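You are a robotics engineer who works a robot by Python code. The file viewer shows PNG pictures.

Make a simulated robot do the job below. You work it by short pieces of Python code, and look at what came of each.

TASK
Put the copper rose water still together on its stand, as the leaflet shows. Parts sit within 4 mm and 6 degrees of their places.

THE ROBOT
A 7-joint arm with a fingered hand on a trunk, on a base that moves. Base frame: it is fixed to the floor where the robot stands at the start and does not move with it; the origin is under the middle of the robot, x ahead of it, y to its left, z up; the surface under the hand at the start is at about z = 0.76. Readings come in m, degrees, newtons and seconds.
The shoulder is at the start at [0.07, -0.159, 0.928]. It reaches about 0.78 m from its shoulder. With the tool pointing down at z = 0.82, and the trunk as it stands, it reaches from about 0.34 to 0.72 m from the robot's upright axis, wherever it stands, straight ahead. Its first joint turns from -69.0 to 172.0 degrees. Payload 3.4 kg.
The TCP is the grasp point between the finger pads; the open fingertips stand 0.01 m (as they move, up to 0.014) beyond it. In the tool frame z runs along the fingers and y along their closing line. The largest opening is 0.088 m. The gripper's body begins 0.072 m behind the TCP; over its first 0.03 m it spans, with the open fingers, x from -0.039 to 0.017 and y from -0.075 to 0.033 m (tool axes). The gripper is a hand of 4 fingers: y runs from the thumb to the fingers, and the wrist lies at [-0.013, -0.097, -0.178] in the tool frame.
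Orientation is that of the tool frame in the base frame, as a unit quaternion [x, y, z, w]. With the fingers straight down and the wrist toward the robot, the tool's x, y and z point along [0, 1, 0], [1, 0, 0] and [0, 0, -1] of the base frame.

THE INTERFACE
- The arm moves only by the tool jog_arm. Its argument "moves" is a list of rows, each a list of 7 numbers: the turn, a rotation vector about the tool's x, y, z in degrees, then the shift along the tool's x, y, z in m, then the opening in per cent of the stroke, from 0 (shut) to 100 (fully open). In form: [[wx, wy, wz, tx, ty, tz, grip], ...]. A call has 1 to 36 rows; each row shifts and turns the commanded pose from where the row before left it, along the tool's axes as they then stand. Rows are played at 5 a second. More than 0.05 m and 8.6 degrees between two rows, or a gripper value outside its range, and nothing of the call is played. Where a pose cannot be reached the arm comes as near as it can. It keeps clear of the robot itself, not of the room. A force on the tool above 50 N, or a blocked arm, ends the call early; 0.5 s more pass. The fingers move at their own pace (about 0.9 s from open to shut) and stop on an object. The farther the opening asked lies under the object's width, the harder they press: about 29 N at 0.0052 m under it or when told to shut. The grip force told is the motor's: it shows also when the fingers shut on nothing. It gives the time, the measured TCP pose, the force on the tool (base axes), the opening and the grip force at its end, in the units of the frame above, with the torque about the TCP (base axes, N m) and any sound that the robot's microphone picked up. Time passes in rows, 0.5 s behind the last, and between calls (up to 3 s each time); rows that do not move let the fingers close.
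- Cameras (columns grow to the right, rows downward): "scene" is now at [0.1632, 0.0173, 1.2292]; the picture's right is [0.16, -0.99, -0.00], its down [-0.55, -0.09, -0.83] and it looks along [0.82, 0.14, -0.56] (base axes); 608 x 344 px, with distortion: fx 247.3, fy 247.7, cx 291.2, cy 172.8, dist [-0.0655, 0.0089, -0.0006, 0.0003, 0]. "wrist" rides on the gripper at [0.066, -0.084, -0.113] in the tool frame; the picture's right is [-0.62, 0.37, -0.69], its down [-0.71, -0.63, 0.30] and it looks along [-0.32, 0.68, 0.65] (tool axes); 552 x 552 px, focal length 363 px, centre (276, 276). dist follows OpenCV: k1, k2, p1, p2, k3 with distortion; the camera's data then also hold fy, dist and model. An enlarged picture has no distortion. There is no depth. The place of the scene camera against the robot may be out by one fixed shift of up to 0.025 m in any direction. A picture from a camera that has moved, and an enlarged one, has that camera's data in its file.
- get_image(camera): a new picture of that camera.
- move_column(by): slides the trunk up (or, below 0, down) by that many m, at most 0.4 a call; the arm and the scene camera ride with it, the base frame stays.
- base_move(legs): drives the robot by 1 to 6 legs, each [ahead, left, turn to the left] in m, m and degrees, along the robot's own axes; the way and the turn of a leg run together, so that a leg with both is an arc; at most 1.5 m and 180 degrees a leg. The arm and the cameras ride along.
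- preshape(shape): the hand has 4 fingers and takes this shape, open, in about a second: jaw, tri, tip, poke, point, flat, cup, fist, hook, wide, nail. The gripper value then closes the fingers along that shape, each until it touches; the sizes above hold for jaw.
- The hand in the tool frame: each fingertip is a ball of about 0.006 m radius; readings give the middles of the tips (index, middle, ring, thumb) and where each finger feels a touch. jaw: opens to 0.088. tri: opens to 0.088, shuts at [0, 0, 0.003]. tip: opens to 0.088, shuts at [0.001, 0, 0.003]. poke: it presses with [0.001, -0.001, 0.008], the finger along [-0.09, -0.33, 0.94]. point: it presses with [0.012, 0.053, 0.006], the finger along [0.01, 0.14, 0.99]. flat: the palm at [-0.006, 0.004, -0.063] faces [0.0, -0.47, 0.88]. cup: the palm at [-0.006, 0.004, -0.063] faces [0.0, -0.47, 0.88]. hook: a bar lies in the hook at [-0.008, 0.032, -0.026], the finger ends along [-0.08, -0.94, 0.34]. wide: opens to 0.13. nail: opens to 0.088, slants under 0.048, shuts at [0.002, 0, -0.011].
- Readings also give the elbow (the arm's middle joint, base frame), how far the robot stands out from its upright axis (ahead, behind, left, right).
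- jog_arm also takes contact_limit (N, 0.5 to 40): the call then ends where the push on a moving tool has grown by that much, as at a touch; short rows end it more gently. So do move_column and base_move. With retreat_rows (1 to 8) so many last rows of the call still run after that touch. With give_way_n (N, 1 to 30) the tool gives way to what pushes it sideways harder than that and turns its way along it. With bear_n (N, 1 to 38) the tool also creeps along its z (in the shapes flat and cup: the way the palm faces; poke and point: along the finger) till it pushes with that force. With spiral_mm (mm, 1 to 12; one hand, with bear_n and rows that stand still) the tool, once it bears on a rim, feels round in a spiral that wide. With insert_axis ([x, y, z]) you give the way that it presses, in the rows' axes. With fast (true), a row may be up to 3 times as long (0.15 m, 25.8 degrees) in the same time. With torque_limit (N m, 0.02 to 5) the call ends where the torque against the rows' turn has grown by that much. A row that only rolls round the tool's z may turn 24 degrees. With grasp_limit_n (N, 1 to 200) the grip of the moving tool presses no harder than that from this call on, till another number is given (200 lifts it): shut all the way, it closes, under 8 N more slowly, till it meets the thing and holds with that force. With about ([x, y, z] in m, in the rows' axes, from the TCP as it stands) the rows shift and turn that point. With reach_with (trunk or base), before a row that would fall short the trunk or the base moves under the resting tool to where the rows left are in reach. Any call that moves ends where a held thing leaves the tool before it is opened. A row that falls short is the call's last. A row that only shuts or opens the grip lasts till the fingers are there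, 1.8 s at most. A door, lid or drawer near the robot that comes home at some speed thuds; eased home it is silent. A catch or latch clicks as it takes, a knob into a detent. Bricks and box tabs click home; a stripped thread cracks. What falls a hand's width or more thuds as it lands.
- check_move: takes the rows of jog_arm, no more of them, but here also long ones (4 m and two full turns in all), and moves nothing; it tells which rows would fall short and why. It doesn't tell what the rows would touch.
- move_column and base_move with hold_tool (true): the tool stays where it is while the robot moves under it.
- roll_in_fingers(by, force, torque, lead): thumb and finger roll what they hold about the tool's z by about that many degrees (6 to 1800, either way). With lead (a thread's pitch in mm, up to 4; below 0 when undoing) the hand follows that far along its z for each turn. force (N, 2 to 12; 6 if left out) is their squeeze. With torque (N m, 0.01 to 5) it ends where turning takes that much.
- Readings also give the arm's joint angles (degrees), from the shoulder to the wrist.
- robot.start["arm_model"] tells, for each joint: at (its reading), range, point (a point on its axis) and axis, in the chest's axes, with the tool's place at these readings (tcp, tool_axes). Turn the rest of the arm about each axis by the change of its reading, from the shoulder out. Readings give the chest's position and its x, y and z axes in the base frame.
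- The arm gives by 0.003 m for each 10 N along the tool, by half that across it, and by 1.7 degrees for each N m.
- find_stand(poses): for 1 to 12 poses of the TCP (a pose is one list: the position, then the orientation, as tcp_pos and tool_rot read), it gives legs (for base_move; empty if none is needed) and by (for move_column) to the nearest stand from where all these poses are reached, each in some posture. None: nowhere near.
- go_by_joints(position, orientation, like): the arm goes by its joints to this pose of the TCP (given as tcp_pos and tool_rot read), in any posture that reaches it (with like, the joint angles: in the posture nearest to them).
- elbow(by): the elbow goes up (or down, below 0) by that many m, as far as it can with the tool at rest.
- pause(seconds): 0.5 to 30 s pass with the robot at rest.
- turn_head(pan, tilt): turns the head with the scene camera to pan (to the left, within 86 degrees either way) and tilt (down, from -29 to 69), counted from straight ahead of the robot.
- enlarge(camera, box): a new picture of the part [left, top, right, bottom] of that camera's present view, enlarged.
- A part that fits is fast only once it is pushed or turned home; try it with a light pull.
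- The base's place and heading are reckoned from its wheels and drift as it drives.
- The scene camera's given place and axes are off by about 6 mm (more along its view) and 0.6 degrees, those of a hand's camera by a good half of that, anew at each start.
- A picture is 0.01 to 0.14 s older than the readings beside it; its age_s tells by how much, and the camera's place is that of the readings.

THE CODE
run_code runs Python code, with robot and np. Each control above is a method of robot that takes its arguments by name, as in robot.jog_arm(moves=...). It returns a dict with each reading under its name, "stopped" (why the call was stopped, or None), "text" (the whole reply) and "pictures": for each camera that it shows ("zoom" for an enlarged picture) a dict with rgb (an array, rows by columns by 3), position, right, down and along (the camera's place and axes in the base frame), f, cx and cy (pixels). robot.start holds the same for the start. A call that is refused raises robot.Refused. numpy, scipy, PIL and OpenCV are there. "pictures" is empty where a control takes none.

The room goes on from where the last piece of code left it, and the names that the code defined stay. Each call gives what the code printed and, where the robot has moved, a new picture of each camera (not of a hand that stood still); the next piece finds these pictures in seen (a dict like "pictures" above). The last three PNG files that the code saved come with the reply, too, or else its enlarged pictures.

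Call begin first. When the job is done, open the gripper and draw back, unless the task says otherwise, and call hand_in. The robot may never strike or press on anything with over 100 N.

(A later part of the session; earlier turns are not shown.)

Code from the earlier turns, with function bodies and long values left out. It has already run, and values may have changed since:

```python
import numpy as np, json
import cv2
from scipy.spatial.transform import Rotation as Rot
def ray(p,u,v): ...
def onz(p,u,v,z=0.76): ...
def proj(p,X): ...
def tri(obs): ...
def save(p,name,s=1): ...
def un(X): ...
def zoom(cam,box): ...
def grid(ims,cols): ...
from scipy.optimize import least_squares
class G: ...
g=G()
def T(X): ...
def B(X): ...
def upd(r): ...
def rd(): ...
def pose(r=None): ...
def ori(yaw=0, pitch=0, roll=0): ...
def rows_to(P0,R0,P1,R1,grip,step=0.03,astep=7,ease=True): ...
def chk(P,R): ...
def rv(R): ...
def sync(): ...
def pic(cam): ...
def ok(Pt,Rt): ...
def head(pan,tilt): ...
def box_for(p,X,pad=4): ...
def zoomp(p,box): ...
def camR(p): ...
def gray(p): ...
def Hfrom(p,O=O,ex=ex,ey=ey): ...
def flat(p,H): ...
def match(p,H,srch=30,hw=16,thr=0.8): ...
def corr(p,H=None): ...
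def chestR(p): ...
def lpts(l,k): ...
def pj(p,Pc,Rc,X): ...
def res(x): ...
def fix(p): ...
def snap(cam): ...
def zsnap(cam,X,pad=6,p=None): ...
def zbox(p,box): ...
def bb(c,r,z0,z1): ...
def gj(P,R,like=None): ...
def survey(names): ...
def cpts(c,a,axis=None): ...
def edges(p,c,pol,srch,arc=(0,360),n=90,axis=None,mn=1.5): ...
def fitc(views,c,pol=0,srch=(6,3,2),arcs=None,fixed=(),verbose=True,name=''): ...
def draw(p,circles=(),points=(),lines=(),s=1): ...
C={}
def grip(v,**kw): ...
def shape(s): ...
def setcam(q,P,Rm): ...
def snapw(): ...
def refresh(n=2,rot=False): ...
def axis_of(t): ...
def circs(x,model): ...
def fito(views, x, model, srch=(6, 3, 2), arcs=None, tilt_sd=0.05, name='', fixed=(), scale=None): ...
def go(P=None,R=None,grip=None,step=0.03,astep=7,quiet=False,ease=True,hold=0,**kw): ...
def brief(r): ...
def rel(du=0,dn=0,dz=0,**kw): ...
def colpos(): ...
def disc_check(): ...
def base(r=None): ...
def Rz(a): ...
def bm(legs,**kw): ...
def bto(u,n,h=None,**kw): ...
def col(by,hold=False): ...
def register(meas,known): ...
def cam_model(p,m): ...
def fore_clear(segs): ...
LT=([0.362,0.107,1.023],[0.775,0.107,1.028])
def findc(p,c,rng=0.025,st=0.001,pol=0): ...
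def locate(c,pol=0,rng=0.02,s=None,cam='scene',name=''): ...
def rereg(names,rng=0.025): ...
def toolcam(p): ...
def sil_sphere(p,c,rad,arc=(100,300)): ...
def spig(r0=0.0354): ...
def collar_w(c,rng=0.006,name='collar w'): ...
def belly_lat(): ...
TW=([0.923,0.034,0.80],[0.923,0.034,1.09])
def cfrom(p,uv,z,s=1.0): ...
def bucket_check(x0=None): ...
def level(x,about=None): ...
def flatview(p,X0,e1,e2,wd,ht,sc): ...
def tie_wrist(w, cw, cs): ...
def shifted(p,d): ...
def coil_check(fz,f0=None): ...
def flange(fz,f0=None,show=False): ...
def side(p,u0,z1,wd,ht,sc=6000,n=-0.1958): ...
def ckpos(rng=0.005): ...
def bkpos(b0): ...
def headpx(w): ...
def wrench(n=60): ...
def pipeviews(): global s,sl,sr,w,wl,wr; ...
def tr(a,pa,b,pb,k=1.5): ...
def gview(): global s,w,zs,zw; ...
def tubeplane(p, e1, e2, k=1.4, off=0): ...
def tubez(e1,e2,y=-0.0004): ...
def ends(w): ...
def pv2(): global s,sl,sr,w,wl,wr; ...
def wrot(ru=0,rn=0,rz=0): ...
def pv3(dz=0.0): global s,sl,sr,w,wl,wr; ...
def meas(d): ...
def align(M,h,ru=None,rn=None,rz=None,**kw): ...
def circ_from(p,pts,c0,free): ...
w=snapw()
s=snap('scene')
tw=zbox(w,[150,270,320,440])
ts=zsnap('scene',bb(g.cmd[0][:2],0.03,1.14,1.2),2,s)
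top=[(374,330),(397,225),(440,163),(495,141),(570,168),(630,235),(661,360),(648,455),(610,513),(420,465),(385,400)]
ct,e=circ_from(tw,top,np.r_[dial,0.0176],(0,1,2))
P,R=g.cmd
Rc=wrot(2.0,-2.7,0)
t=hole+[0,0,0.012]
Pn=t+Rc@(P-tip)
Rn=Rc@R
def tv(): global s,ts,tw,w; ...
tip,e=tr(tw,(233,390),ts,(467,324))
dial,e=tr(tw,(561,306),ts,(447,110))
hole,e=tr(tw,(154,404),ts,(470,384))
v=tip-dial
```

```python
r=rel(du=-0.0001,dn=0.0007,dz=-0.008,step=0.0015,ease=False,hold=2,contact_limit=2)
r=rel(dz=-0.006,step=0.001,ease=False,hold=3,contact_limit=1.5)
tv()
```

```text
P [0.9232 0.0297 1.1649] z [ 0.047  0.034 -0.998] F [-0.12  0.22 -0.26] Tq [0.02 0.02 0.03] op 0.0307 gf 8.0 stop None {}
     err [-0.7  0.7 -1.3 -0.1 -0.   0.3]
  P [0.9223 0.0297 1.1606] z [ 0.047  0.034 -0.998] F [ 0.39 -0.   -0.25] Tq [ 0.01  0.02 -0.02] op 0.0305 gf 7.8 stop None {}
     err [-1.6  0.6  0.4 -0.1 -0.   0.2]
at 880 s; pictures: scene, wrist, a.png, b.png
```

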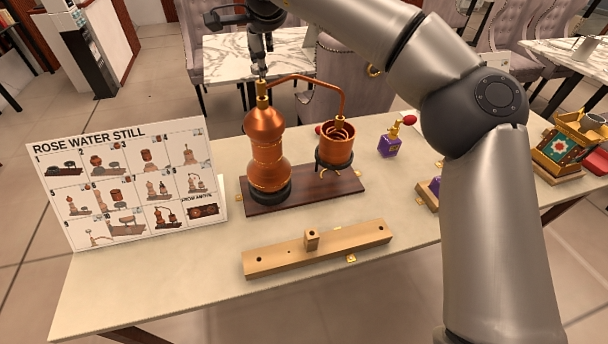

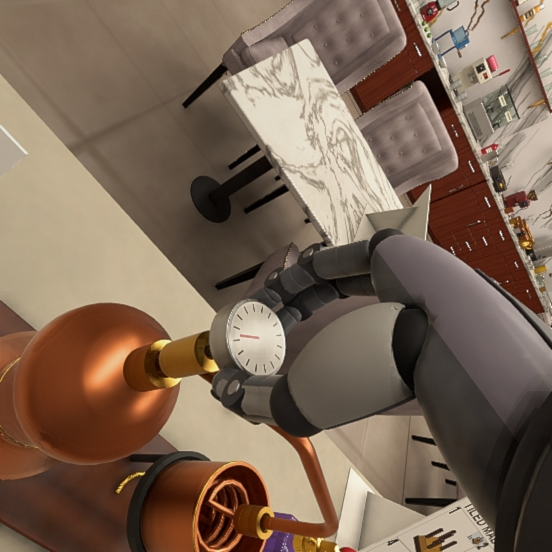

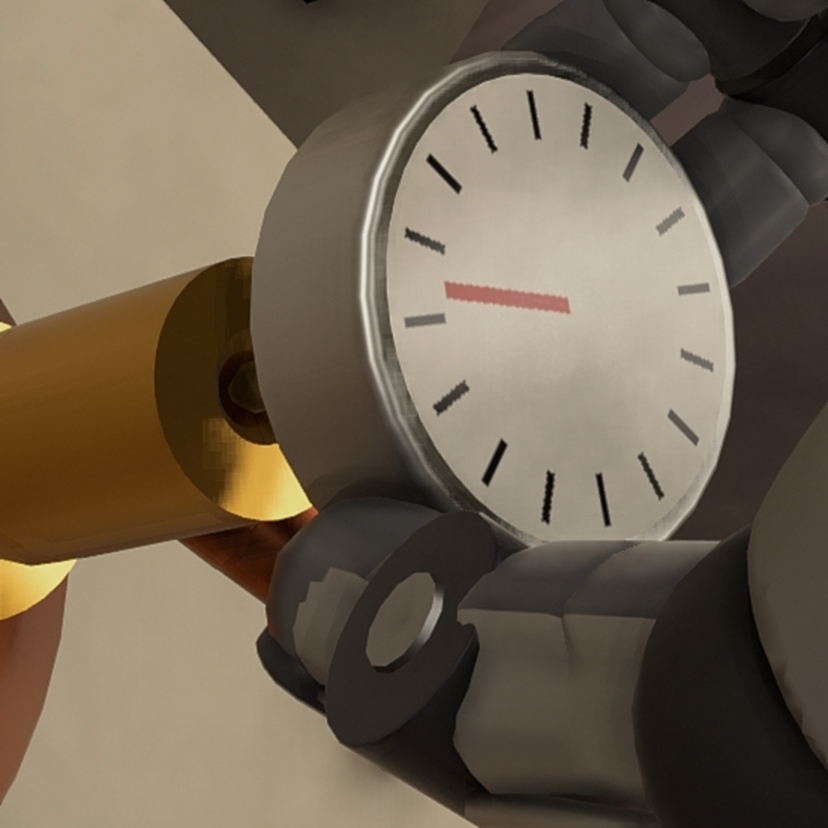

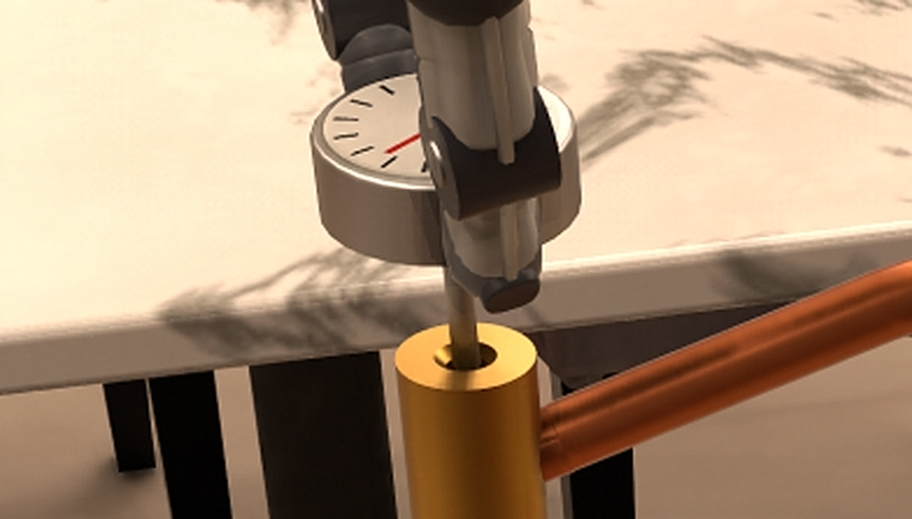

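```python
r=rel(dz=-0.014,step=0.001,ease=False,hold=3,contact_limit=1.5)
if not r['stopped']:
  for i in range(6):
    r=rel(dz=-0.0015,step=0.0008,ease=False,hold=4,contact_limit=2.0)
    if r['stopped'] or (g.R@np.array(r['mean force']))[2]>0.8: break
tv()
```

```text
P [0.9234 0.0299 1.1482] z [ 0.047  0.034 -0.998] F [-0.15  0.09 -0.57] Tq [ 0.    0.02 -0.05] op 0.0307 gf 8.0 stop None {}
     err [-0.5  0.8  2.  -0.1 -0.   0.3]
  P [0.9226 0.0303 1.146 ] z [ 0.047  0.034 -0.998] F [-0.22 -0.08 -0.43] Tq [-0.03  0.01  0.03] op 0.0307 gf 7.5 stop None {}
     err [-1.3  1.3  1.3 -0.1 -0.   0.3]
  P [0.9238 0.0288 1.143 ] z [ 0.047  0.034 -0.998] F [ 0.02  0.3  -0.16] Tq [-0.01 -0.04 -0.02] op 0.0302 gf 8.0 stop None {}
     err [-0.1 -0.3 -0.2 -0.1 -0.   0.2]
  P [0.9229 0.0312 1.1419] z [ 0.047  0.034 -0.998] F [-0.19  0.26 -0.2 ] Tq [-0.01  0.01  0.01] op 0.0302 gf 8.7 stop None {}
     err [-1.   2.2  0.2 -0.1 -0.   0.3]
  P [0.9242 0.0305 1.1418] z [ 0.047  0.034 -0.998] F [-0.25 -0.33 -0.06] Tq [ 0.    0.   -0.03] op 0.0302 gf 7.9 stop None {}
     err [ 0.3  1.5  1.6 -0.1 -0.   0.3]
  P [0.923  0.0301 1.1402] z [ 0.047  0.034 -0.998] F [ 0.01 -0.16  1.26] Tq [-0.06  0.01  0.01] op 0.03 gf 8.0 stop None {}
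     err [-0.9  1.1  1.5 -0.1 -0.   0.2]
at 891 s; pictures: scene, wrist, a.png, b.png
```

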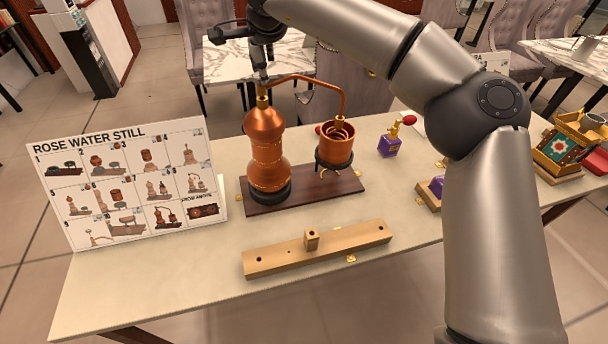

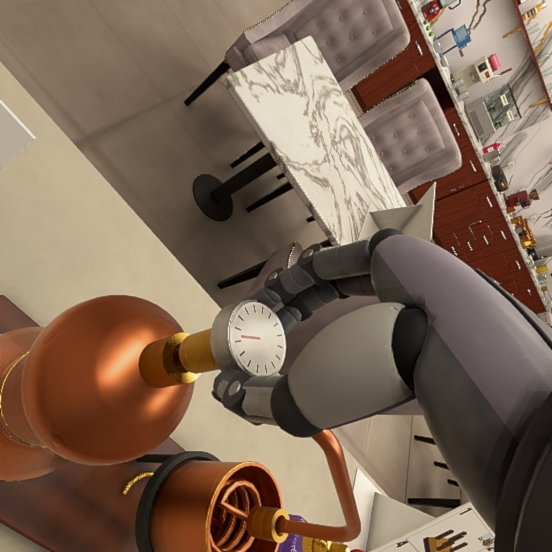

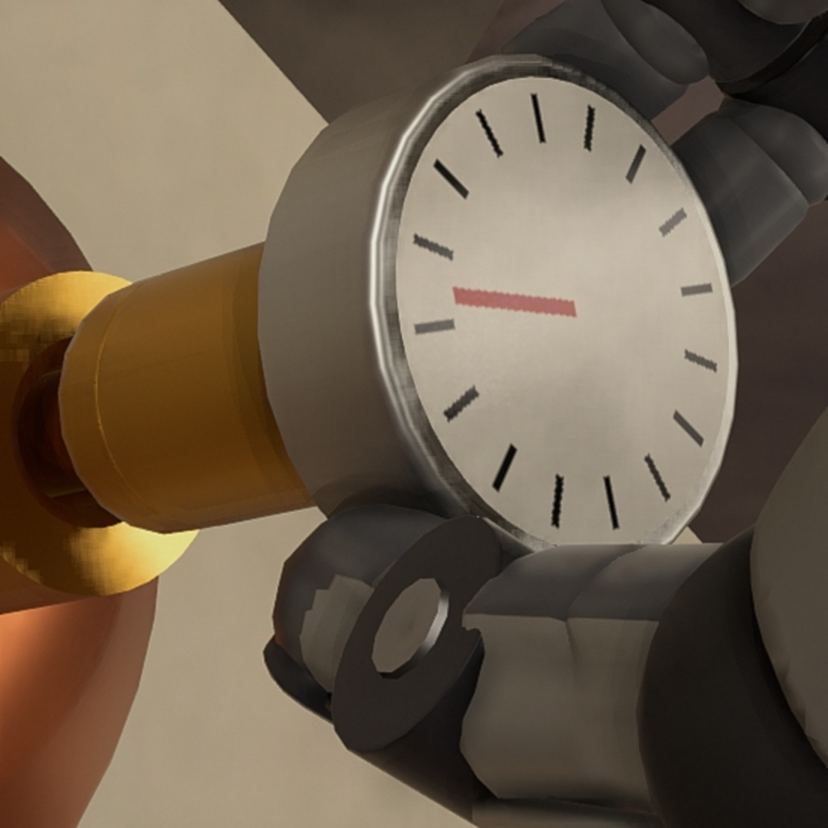

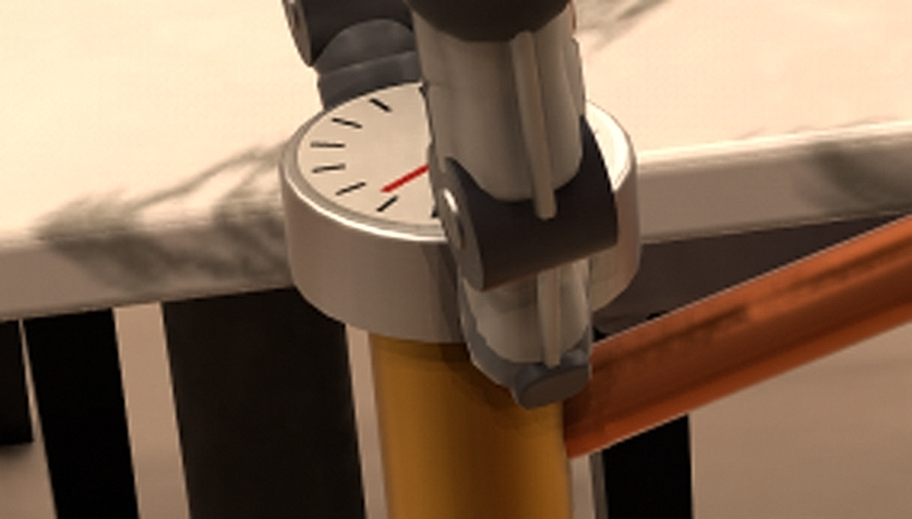

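```python
r=rel(dz=0.0005,step=0.001,hold=1,quiet=True)
r=go(grip=42,hold=2,quiet=True); r=go(grip=62,hold=3)
r=rel(dz=0.045,step=0.006,hold=2)
w=snapw(); tw=zsnap('wrist',bb(C['ph'][:2],0.022,1.12,1.142),4,w)
r=go([0.96,-0.09,1.22],ori(0),step=0.015,hold=2)
s=snap('scene'); ts=zsnap('scene',bb(C['ph'][:2],0.025,1.08,1.145),1,s)
save(tw['rgb'],'a.png',1.5); save(ts['rgb'],'b.png',1.5)
```

```text
P [0.9221 0.0304 1.1408] z [ 0.047  0.034 -0.998] F [ 0.06 -0.1   0.14] Tq [-0.   -0.02 -0.02] op 0.0547 gf 0.1 stop None {}
     err [-1.8  1.4  1.6 -0.1 -0.   0.3]
  P [0.9238 0.031  1.1855] z [ 0.047  0.034 -0.998] F [ 0.4  -0.23  0.36] Tq [-0.01  0.03 -0.01] op 0.0547 gf 0.1 stop None {}
     err [-0.1  2.   1.3 -0.1 -0.   0.3]
  P [ 0.9615 -0.0905  1.2197] z [ 0.002 -0.002 -1.   ] F [-0.14 -0.02 -0.56] Tq [-0.01 -0.04  0.  ] op 0.0547 gf 0.1 stop None {}
     err [ 1.5 -0.5 -0.3 -0.1 -0.1  0.1]
at 899 s; pictures: scene, wrist, a.png, b.png
```

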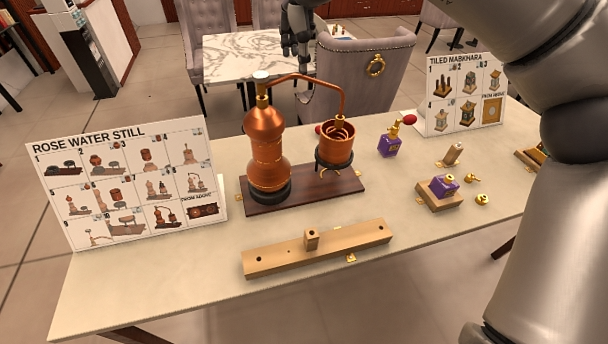

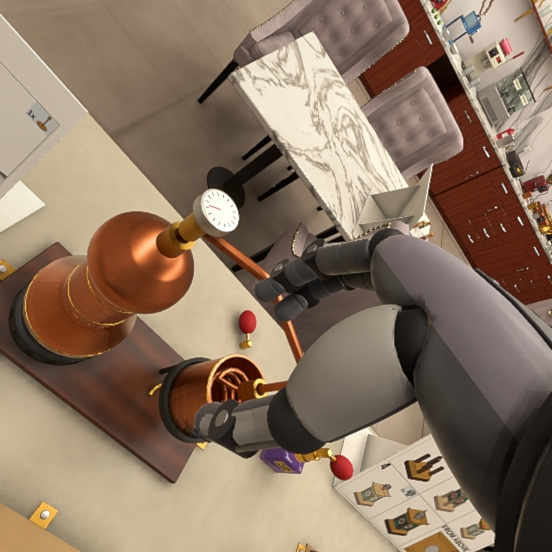

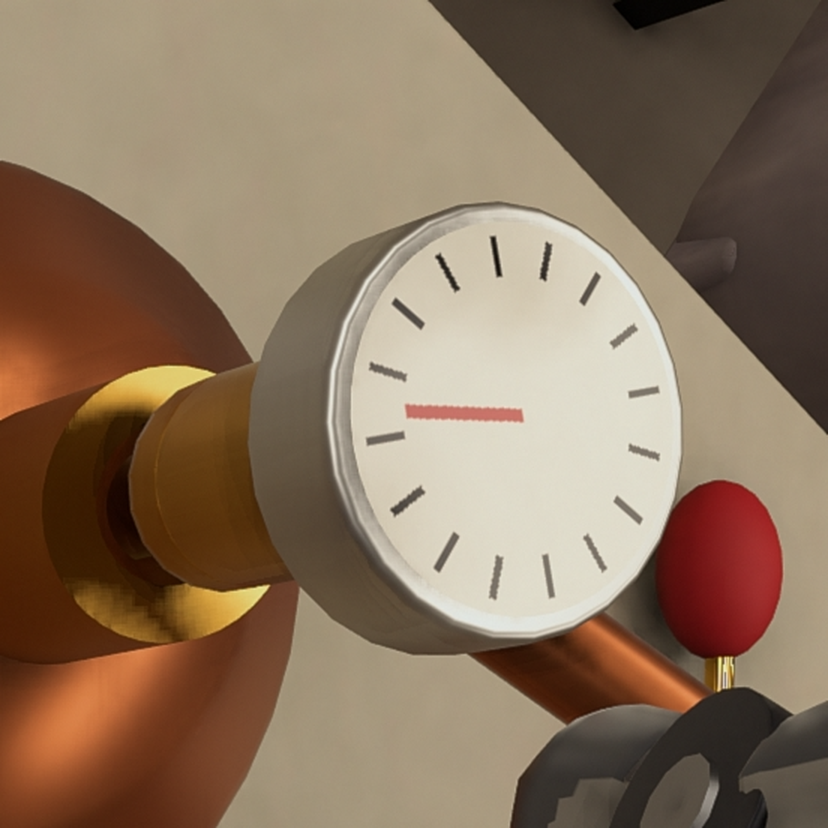

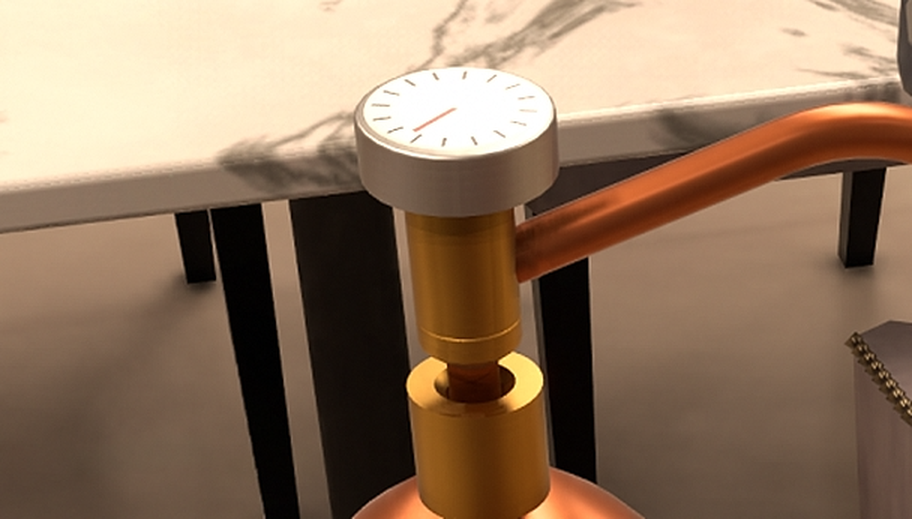

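```python
X,e=tr(tw,(518,415),ts,(455,110)); print('dial',X,e)
v=onz(tw,406/1.5,411/1.5,1.140)-onz(tw,523/1.5,415/1.5,1.140); print('needle',np.degrees(np.arctan2(v[1],v[0]))%360)
C['dial']=np.array([0.922,0.0335,1.140,0.0176])
s=snap('scene')
l1=zbox(s,[103,208,150,240]); l2=zbox(s,[183,198,222,225]); cl=zbox(s,[305,150,365,195])
save(grid([l1['rgb'],l2['rgb']],2),'a.png',1.5); save(cl['rgb'],'b.png',2)
print(LT,TW, C.keys())
```

```text
dial [0.9225 0.0311 1.1428] [0.0004 0.0004]
needle 218.88050417957274
([0.362, 0.107, 1.023], [0.775, 0.107, 1.028]) ([0.923, 0.034, 0.8], [0.923, 0.034, 1.09]) dict_keys(['col', 'pot', 'burner', 'ring', 'bucket', 'coil', 'pipeL', 'thermo', 'sieve', 'pipeR', 'burnerO', 'ringO', 'ringH', 'sieveD', 'burnerI', 'ringI', 'head', 'bk', 'ck', 'ph', 'dial'])
at 899 s; pictures: a.png, b.png
```

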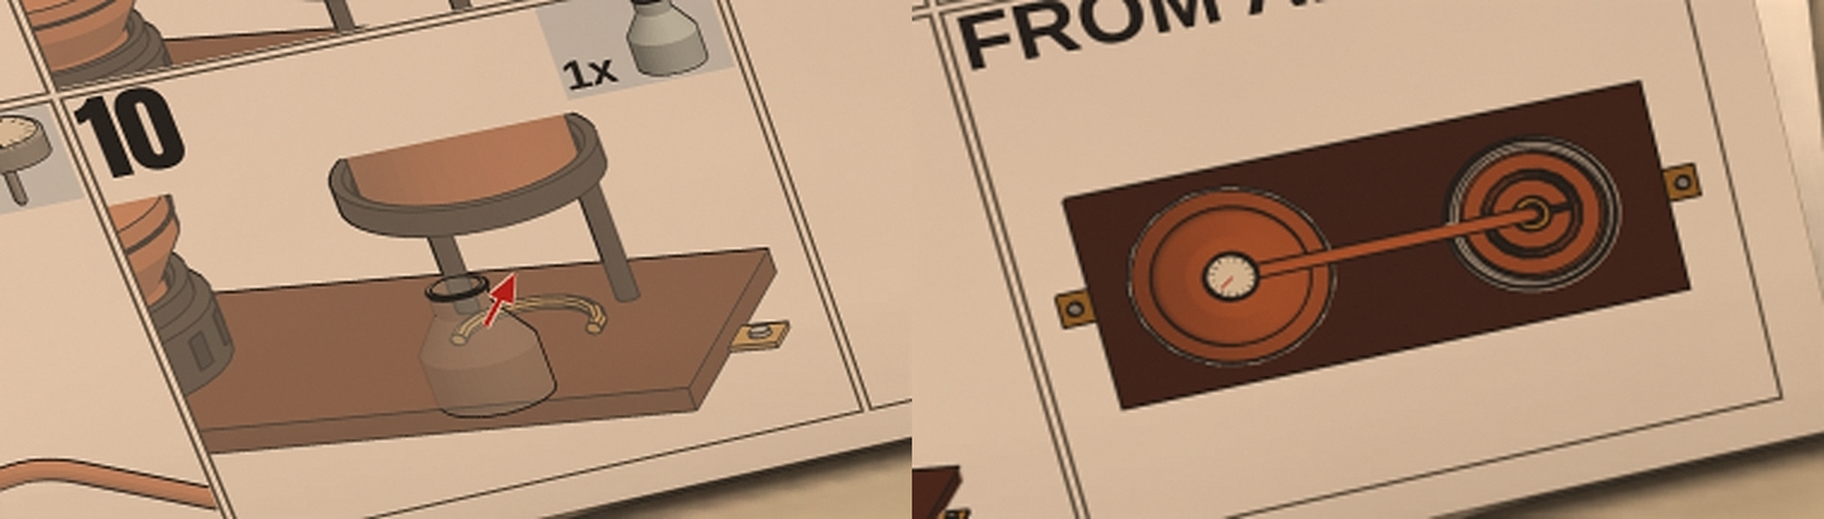

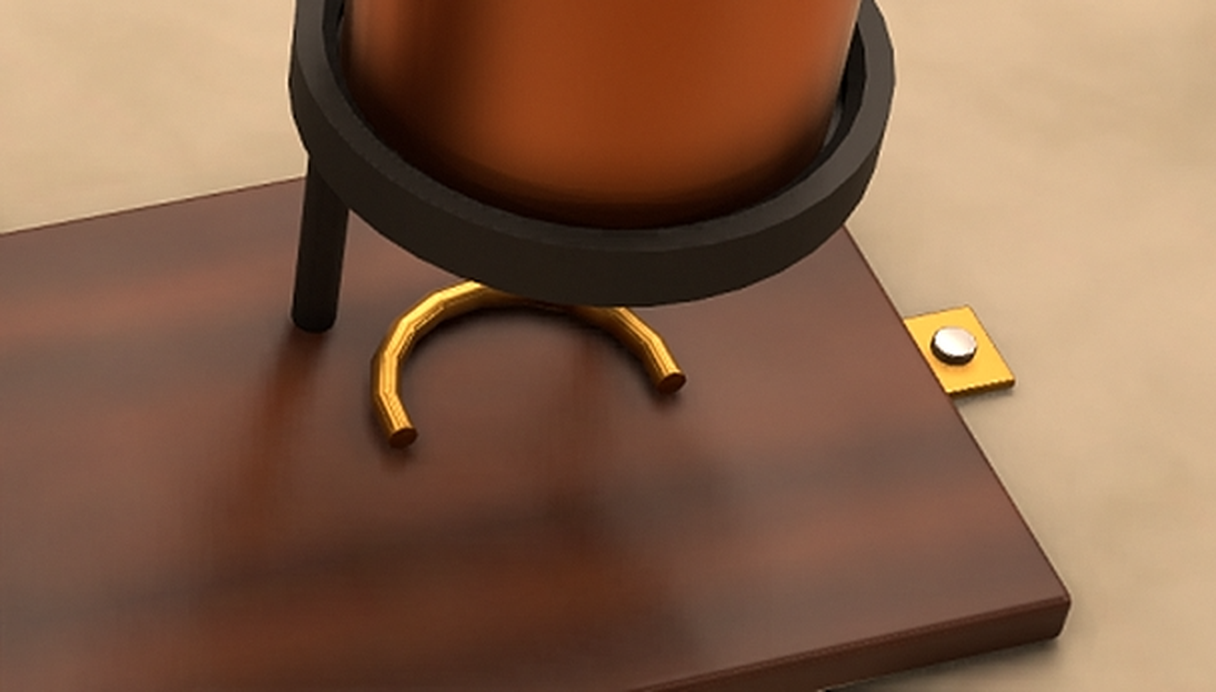

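```python
v=onz(ts,416/1.5,130/1.5,1.140)-onz(ts,456/1.5,109.5/1.5,1.140); print('needle scene',np.degrees(np.arctan2(v[1],v[0]))%360)
w=snapw(); t2=zsnap('wrist',bb(C['ph'][:2],0.02,1.138,1.142),2,w)
def top(p,c,z,half=0.02,sc=16000):
    return flatview(p,np.array([c[0]-half,c[1]+half,z]),np.array([1.,0,0]),np.array([0,-1.,0]),2*half,2*half,sc)
def needle(im):
    f=im.astype(float); m=(f[...,0]-f[...,1]>45)&(abs(f[...,1]-f[...,2])<25); yy,xx=np.nonzero(m); k=np.hypot(xx-im.shape[1]/2,yy-im.shape[0]/2)<im.shape[0]*0.38
    Q=np.c_[xx[k],-yy[k]].astype(float); u,sv,vt=np.linalg.svd(Q-Q.mean(0),full_matrices=False); return np.degrees(np.arctan2(vt[0,1],vt[0,0]))%180+180,len(Q)
ims=[top(p,C['ph'],1.140) for p in (tw,ts,t2)]; print([needle(i) for i in ims])
# leaflet top view: homography from board corners
l3=zbox(s,[189,207,200,216])
cs=np.array([(1063-912,198),(1641-912,81),(1691-912,289),(1122-912,409)])/1.5
cs3=np.array([proj(l3,(ray(l2,*c)[0]+0.6*ray(l2,*c)[1])[None])[0] for c in cs])
for nm,uv in dict(clipL=(401,437),clipR=(670,381),legL=(313,322),bcorner=(1070,598),bcornerlow=(1062,633)).items(): print(nm,onz(cl,uv[0]/2,uv[1]/2,0.772 if 'clip' in nm else 0.7555 if 'low' in nm else 0.7695))
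Hm=cv2.getPerspectiveTransform(cs3.astype(np.float32),np.float32([[0,0],[360*12,0],[360*12,150*12],[0,150*12]]))
im=cv2.warpPerspective(l3['rgb'],Hm,(1800,1800))[580:1220,580:1220]
save(grid(ims+[im],4),'a.png',0.7)
```

```text
needle scene 216.16265368508974
[(np.float64(218.70069591436496), 3051), (np.float64(219.214896603093), 1883), (np.float64(218.75486775602894), 3474)]
clipL [1.0932 0.031  0.772 ]
clipR [1.1548 0.0313 0.772 ]
legL [1.0871 0.0699 0.7695]
bcorner [ 1.2122 -0.0442  0.7695]
bcornerlow [ 1.2145 -0.0427  0.7555]
at 899 s; pictures: a.png
```

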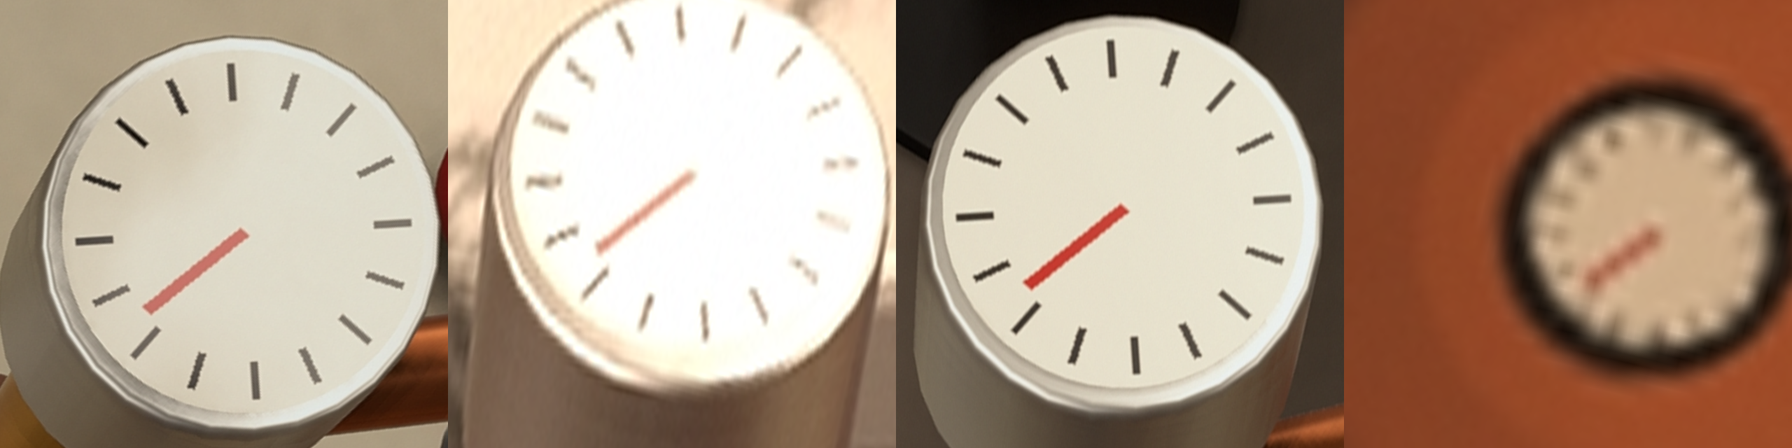

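```python
def fs(poses):
    L=[[float(a) for a in B(np.array(P,float))]+[float(a) for a in Rot.from_matrix(g.R.T@R).as_quat()] for P,R in poses]
    c=robot.find_stand(poses=L); print(c['text'][:400]); return c
for psi in [0,15,30]:
  for th in [20,27,35]:
    R=ori(-90+psi,0,90-th)
    print(psi,th,[ok(P,R) for P in [(1.124,-0.08,0.95),(1.124,-0.08,0.795),(1.124,0.034,0.79)]],g.chk[:260])
R=ori(-75,0,63)
fs([((1.124,-0.08,0.95),R),((1.124,-0.08,0.795),R),((1.124,0.034,0.79),R)])
print(g.last['joint angles'],[j['range'] for j in robot.start['arm_model']['joints']] if isinstance(robot.start['arm_model'],dict) and 'joints' in robot.start['arm_model'] else robot.start['arm_model'])
```

```text
0 20 [True, True, True] every row is in reach
fingertips at the last pose, as now bent (base frame): [[1.158, 0.274, 0.796], [1.159, 0.268, 0.782], [1.13, 0.212, 0.787], [1.093, 0.258, 0.789]]
0 27 [True, True, True] every row is in reach
fingertips at the last pose, as now bent (base frame): [[1.158, 0.275, 0.795], [1.159, 0.268, 0.782], [1.13, 0.212, 0.793], [1.093, 0.258, 0.789]]
0 35 [True, True, True] every row is in reach
fingertips at the last pose, as now bent (base frame): [[1.158, 0.275, 0.794], [1.159, 0.266, 0.783], [1.13, 0.212, 0.8], [1.093, 0.258, 0.788]]
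15 20 [True, True, True] every row is in reach
fingertips at the last pose, as now bent (base frame): [[1.154, 0.282, 0.796], [1.156, 0.277, 0.782], [1.143, 0.214, 0.787], [1.095, 0.25, 0.789]]
15 27 [True, True, True] every row is in reach
fingertips at the last pose, as now bent (base frame): [[1.153, 0.283, 0.795], [1.157, 0.276, 0.782], [1.143, 0.214, 0.793], [1.095, 0.249, 0.789]]
15 35 [True, True, True] every row is in reach
fingertips at the last pose, as now bent (base frame): [[1.154, 0.283, 0.794], [1.158, 0.275, 0.783], [1.143, 0.215, 0.8], [1.095, 0.249, 0.788]]
30 20 [True, True, True] every row is in reach
fingertips at the last pose, as now bent (base frame): [[1.148, 0.289, 0.796], [1.152, 0.284, 0.782], [1.155, 0.221, 0.787], [1.099, 0.242, 0.789]]
30 27 [True, True, True] every row is in reach
fingertips at the last pose, as now bent (base frame): [[1.147, 0.289, 0.795], [1.152, 0.283, 0.782], [1.155, 0.22, 0.793], [1.099, 0.242, 0.789]]
30 35 [True, True, True] every row is in reach
fingertips at the last pose, as now bent (base frame): [[1.147, 0.289, 0.794], [1.153, 0.282, 0.783], [1.155, 0.221, 0.8], [1.1, 0.242, 0.788]]
legs: []
by: 0.0
[138.3, 37.6, 79.4, 82.9, 99.5, 87.5, -136.2] {'at': [148.42, 33.72, 46.15, 98.57, 105.55, 57.42, -126.66], 'range': [[-66.0, 170.0], [-23.0, 147.0], [-147.0, 147.0], [2.0, 144.0], [-164.0, 164.0], [-115.0, 115.0], [-172.0, 172.0]], 'point': [[0.0695, -0.0912, 0.0004], [0.0695, -0.1578, 0.0005], [0.106, -0.2043, 0.06], [0.2141, -0.2957, 0.1983], [0.2977, -0.2456, 0.2063], [0.442, -0.1113, 0.181], [0.4751, -0.1114, 0.1371]], 'axis': [[0.0, -1.0, 0.0011], [0.8522, -0.0006, -0.5232], [0.4352, -0.5544, 0.7094], [-0.4134, 0.577, 0.7044], [0.726, 0.6758, -0.1275], [-0.6403, 0.5966, -0.4838], [0.6023, -0.0008, -0.7982]],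 'slides': [False, False, False, False, False, False, False], 'tcp': [0.539, -0.0989, 0.0032], 'tool_axes': [[0.0001, 1.0, -0.001], [1.0, -0.0001, 0.0007], [0.0007, -0.001, -1.0]]}
at 899 s; pictures: scene, wrist
```

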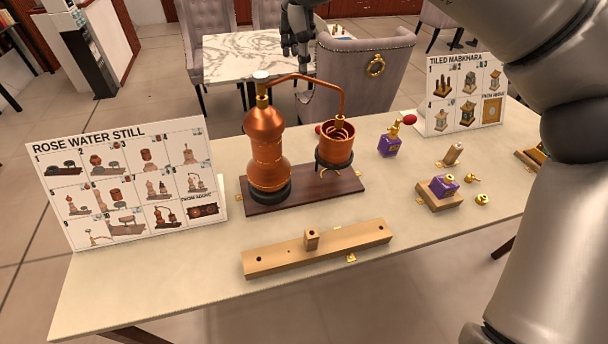

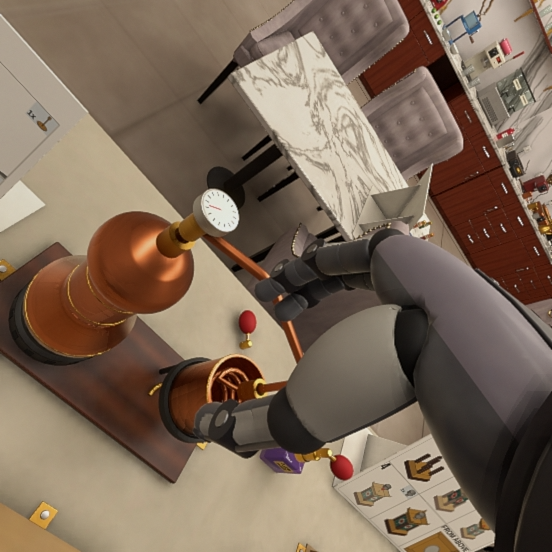

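```python
Rs=ori(-75,0,63)
r=go([1.10,-0.15,1.15],ori(0),step=0.025,quiet=True)
print(ok([1.124,-0.11,1.0],Rs),g.chk[:200])
r=go([1.124,-0.11,1.0],Rs,step=0.015,astep=6,hold=1); print(r['joint angles'],T(np.array(r['elbow'])))
```

```text
True every row is in reach
fingertips at the last pose, as now bent (base frame): [[1.18, 0.141, 1.006], [1.184, 0.135, 0.993], [1.17, 0.073, 1.004], [1.122, 0.108, 0.999]]
  P [ 1.1253 -0.108   1.0002] z [-0.236  0.86  -0.452] F [-0.26 -0.87 -0.1 ] Tq [-0.01  0.01  0.  ] op 0.0552 gf 0.1 stop None {}
     err [1.3 2.  0.2 0.1 0.2 0.3]
[121.5, 86.2, 52.6, 138.8, 17.5, 75.6, -16.7] [ 1.2854 -0.4926  1.1019]
at 906 s; pictures: scene, wrist
```

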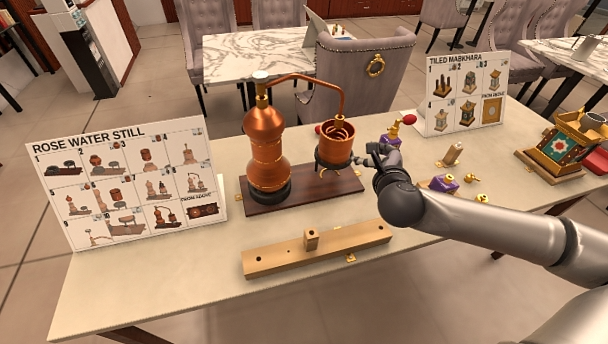

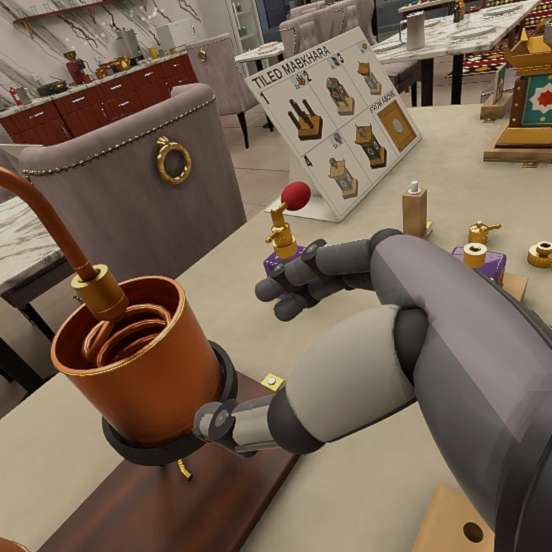

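```python
print(ok([1.124,-0.07,0.81],Rs))
r=go([1.124,-0.08,0.88],Rs,step=0.015,hold=1,contact_limit=None) if False else go([1.124,-0.08,0.88],Rs,step=0.015,hold=1)
print(r['joint angles'],T(np.array(r['elbow'])))
r=go([1.124,-0.06,0.805],Rs,step=0.005,hold=2,contact_limit=4); print(r['joint angles'],T(np.array(r['elbow'])))
w=snapw(); s=snap('scene')
cw=zsnap('wrist',bb((1.124,0.034),0.06,0.77,0.88),4,w); cs_=zbox(s,[290,140,420,250])
save(cw['rgb'],'a.png',1.6); save(cs_['rgb'],'b.png',1.8)
```

```text
True
  P [ 1.1256 -0.0776  0.8814] z [-0.24   0.857 -0.456] F [-0.83 -0.66  0.2 ] Tq [-0.01  0.   -0.02] op 0.0552 gf 0.0 stop None {}
     err [ 1.6  2.4  1.4 -0.2  0.2  0.5]
[107.1, 71.5, 42.2, 125.2, -0.1, 71.3, 7.3] [ 1.2673 -0.4308  1.0983]
  P [ 1.1235 -0.0586  0.8071] z [-0.24   0.857 -0.456] F [-0.08  0.23 -0.18] Tq [0.   0.02 0.  ] op 0.0552 gf 0.1 stop None {}
     err [-0.5  1.4  2.1 -0.2  0.2  0.5]
[94.4, 59.4, 41.5, 111.8, -5.7, 70.6, 21.5] [ 1.2371 -0.3782  1.0762]
at 913 s; pictures: scene, wrist, a.png, b.png
```

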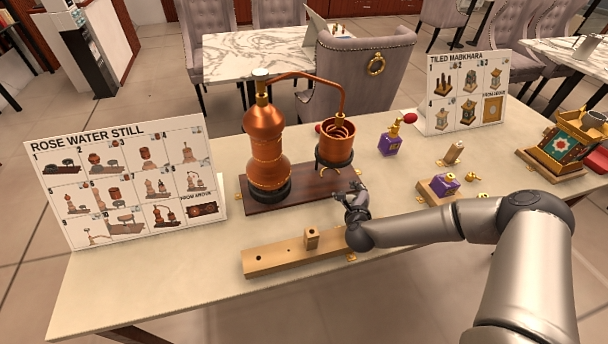

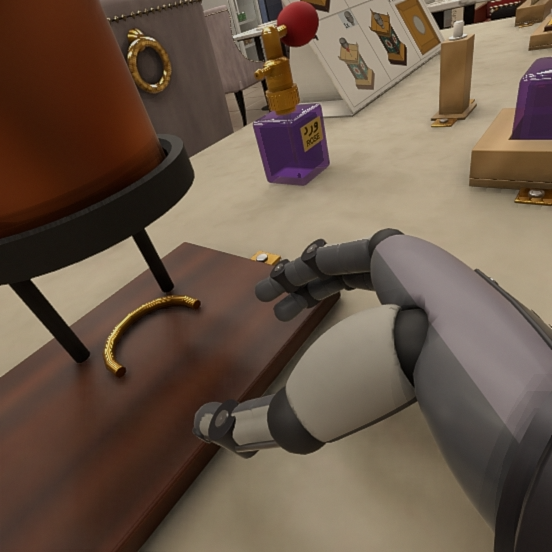

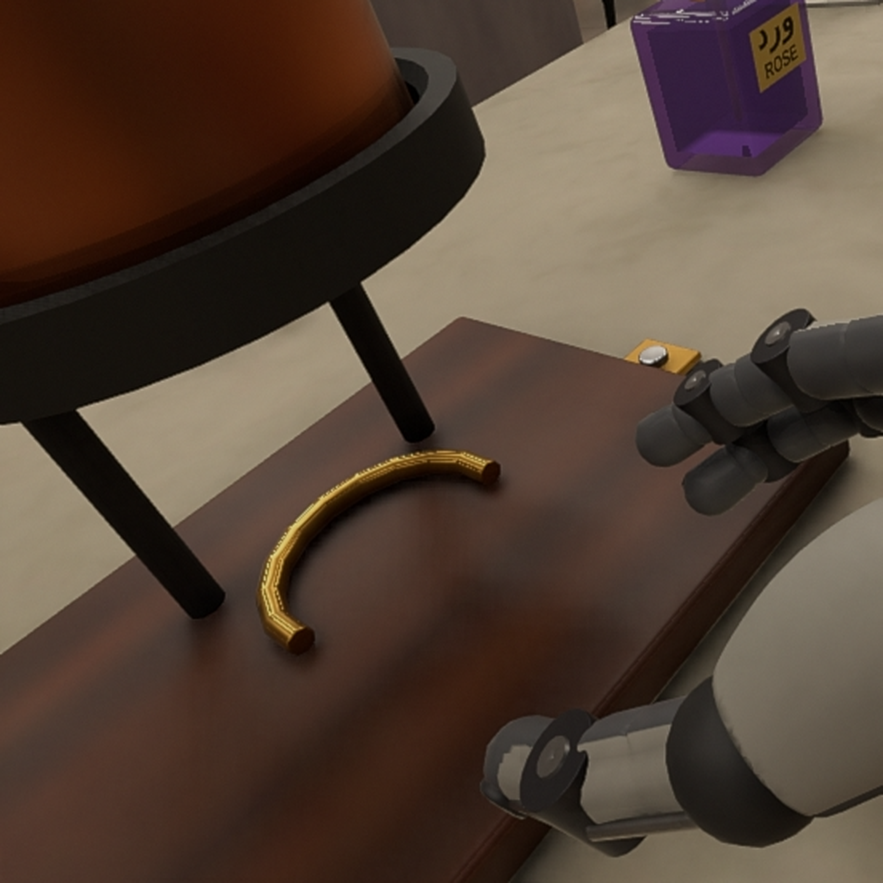

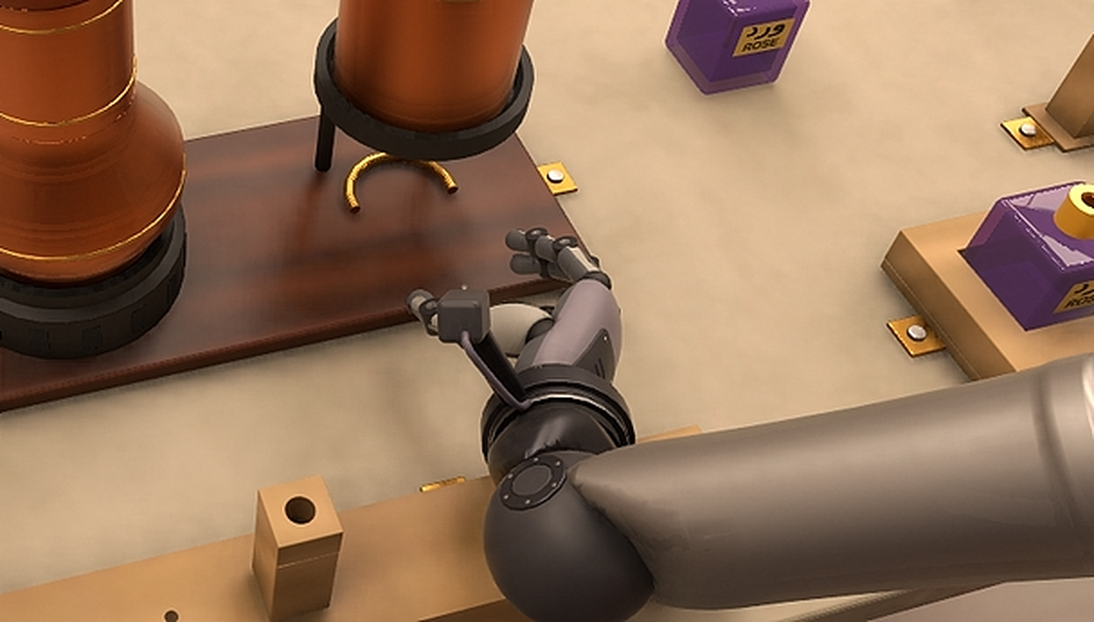

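```python
refresh(2)
def tr2(a,pa,ka,b,pb,kb): return tri([(a,pa[0]/ka,pa[1]/ka),(b,pb[0]/kb,pb[1]/kb)])
print(tr2(cw,(302,638),1.6,cl,(401,437),2)); print(tr2(cw,(490,473),1.6,cl,(670,381),2)); print(tr2(cw,(205,600),1.6,cl,(313,320),2))
pts=[(302,638),(275,612),(272,575),(295,535),(340,497),(390,470),(440,460),(490,473)]
for z in [0.770,0.7725,0.775]:
    Q=np.array([onz(cw,u/1.6,v/1.6,z)[:2] for u,v in pts])
    s_=least_squares(lambda x:np.linalg.norm(Q-x[:2],axis=1)-x[2],[1.124,0.034,0.03],x_scale=0.001); print(z,s_.x,np.round(s_.fun*1000,1))
pts=[(401,437),(386,395),(392,355),(425,316),(480,293),(620,322),(650,345),(670,381)]
for z in [0.770,0.7725,0.775]:
    Q=np.array([onz(cl,u/2,v/2,z)[:2] for u,v in pts])
    s_=least_squares(lambda x:np.linalg.norm(Q-x[:2],axis=1)-x[2],[1.124,0.034,0.03],x_scale=0.001); print(z,s_.x,np.round(s_.fun*1000,1))
print('legs',onz(cw,205/1.6,600/1.6,0.7695),onz(cw,418/1.6,430/1.6,0.7695))
print('ring underside pts'); 
for z in [0.856,0.86,0.864]:
    print(z,[round(np.linalg.norm(onz(cw,u/1.6,v/1.6,z)[:2]-C['ringO'][:2]),4) for u,v in [(20,421),(180,377),(330,303),(430,232),(478,172)]])
```

```text
(array([1.093 , 0.0315, 0.7708]), array([0.0006, 0.0006]))
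(array([1.1575, 0.0365, 0.7657]), array([0.0005, 0.0005]))
(array([1.0867, 0.0695, 0.7705]), array([0.0002, 0.0002]))
0.77 [1.1235 0.0374 0.0314] [ 0.  -0.4  0.4  0.3 -0.6  0.1  0.   0. ]
0.7725 [1.1225 0.0342 0.0308] [ 0.  -0.4  0.4  0.3 -0.6  0.1  0.   0. ]
0.775 [1.1214 0.031  0.0303] [ 0.  -0.3  0.4  0.3 -0.6  0.1  0.   0. ]
0.77 [1.1251 0.0369 0.0312] [ 0.2 -0.1 -0.1 -0.1  0.2 -0.2  0.3 -0.2]
0.7725 [1.1239 0.0349 0.0311] [ 0.2 -0.1 -0.1 -0.1  0.2 -0.2  0.3 -0.2]
0.775 [1.1228 0.0328 0.0309] [ 0.2 -0.1 -0.1 -0.1  0.2 -0.2  0.3 -0.2]
legs [1.0867 0.0708 0.7695] [1.1591 0.0703 0.7695]
ring underside pts
0.856 [np.float64(0.0525), np.float64(0.0507), np.float64(0.0494), np.float64(0.0508), np.float64(0.0545)]
0.86 [np.float64(0.0589), np.float64(0.0599), np.float64(0.0589), np.float64(0.058), np.float64(0.0571)]
0.864 [np.float64(0.0664), np.float64(0.0693), np.float64(0.0684), np.float64(0.0661), np.float64(0.062)]
at 913 s; pictures: none, as the robot has not moved
```

```python
C['clip']=np.array([1.1232,0.0342,0.7725,0.031])
r=go([1.124,-0.09,0.88],Rs,step=0.012,quiet=True)
print(ok([1.124,-0.10,1.19],Rs),g.chk[:150])
r=go([1.124,-0.10,1.19],Rs,step=0.025,hold=1); print(r['joint angles'],T(np.array(r['elbow'])),r['stands out'])
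r=bto(0.846,-0.68,90); print(base(),r['stopped'])
head(50,35)
```

```text
True every row is in reach
fingertips at the last pose, as now bent (base frame): [[1.178, 0.15, 1.194], [1.182, 0.143, 1.181], [1.168, 0.081, 1.192], [1.1
  P [ 1.1238 -0.1008  1.1904] z [-0.24   0.857 -0.456] F [ 0.48 -0.7  -0.7 ] Tq [ 0.01 -0.    0.03] op 0.0552 gf 0.0 stop None {}
     err [-0.2 -0.8  0.4 -0.2  0.2  0.5]
[143.9, 76.3, 68.5, 125.6, 53.3, 84.1, -38.7] [ 1.2742 -0.476   1.1573] [0.533, 0.252, 0.261, 0.494]
base [ 0.8468 -0.6798 89.8226] stop None err [ 0.4 -0.8 -0.  -0.2  0.2  0.5] [0.533, 0.248, 0.261, 0.494]
[ 0.8468 -0.6798 89.8226] None
at 922 s; pictures: scene, wrist
```

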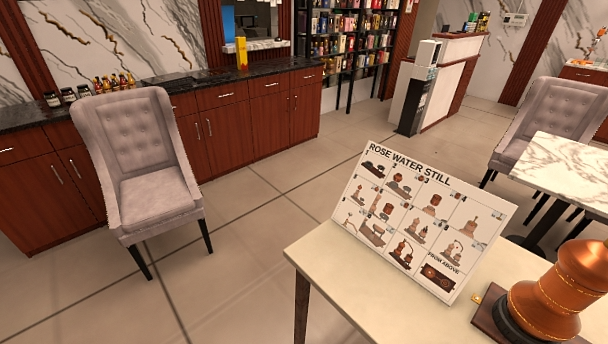

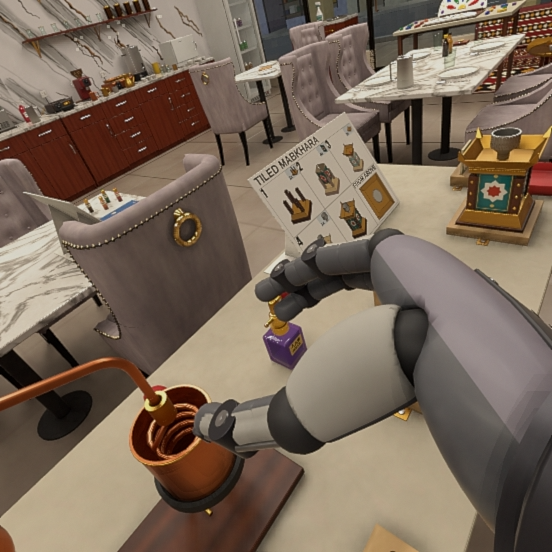

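```python
s=snap('scene')
for nm,uv in dict(chair1=(150,279),chair2=(211,254),cab1=(30,257),cab2=(318,135),kiosk=(412,136),tleg=(300,343)).items(): print(nm,onz(s,*uv,0.0))
r=bto(0.0,-0.68,90); head(0,35)
```

```text
chair1 [-0.4606 -0.674   0.    ]
chair2 [-0.3931 -0.2912  0.    ]
cab1 [-1.1604 -1.3057  0.    ]
cab2 [-1.1912  1.5436 -0.    ]
kiosk [-0.4043  2.465   0.    ]
tleg [ 0.3949 -0.1927  0.    ]
base [ 0.0294 -0.6806 89.4226] stop None err [-5.8 -2.   0.7 -0.1  0.1  0.4] [0.533, 0.247, 0.266, 0.494]
at 928 s; pictures: scene, wrist
```

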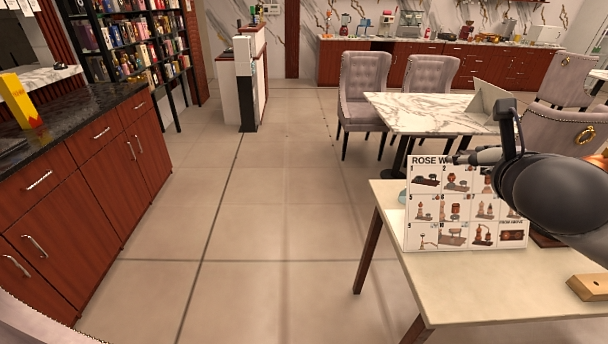

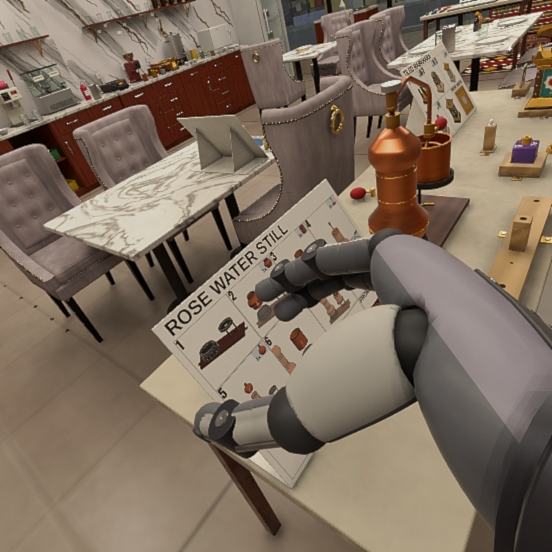

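```python
print(g.last['trunk travel left (down, up)'])
col(0.07)
r=bto(0.02,0.05,None)
r=bto(-0.10,0.46,None)
r=bto(-0.10,0.46,0); head(-25,45)
print(r['joint angles'],T(np.array(r['elbow'])),pose()[0])
```

```text
[-0.713, 0.127]
chest z 1.1592 stop None err [-0.3  1.8 -0.6  0.   0.   0. ] [144.0, 76.2, 68.4, 125.5, 53.3, 84.1, -38.7]
base [ 0.0146  0.0539 89.1226] stop None err [ 6.2 -3.4  0.1  0.2  0.1  0.1] [0.532, 0.254, 0.266, 0.494]
base [-0.1013  0.463  89.3226] stop None err [ 1.8  0.6  0.8 -0.2 -0.1  0. ] [0.531, 0.252, 0.264, 0.494]
base [-0.101   0.4578  2.9226] stop None err [ 6.2  0.5  0.3 -0.   0.1 -0.1] [0.532, 0.253, 0.263, 0.494]
[144.0, 76.2, 68.4, 125.5, 53.4, 84.1, -38.8] [0.0515 0.0404 1.2278] [0.4226 0.207  1.2609]
at 942 s; pictures: scene, wrist
```

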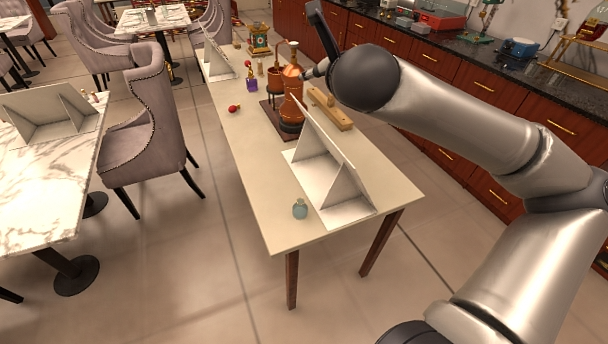

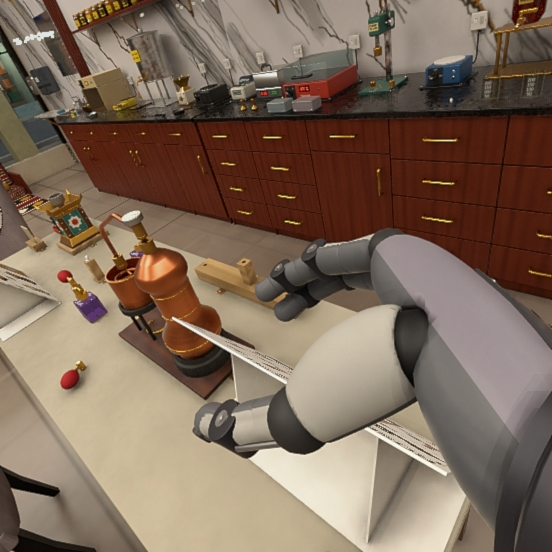

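```python
s=snap('scene')
zb=zbox(s,[280,190,325,226]); zl=zbox(s,[255,130,400,260])
save(zb['rgb'],'a.png',2); save(zl['rgb'],'b.png',2)
```

```text
at 942 s; pictures: a.png, b.png
```

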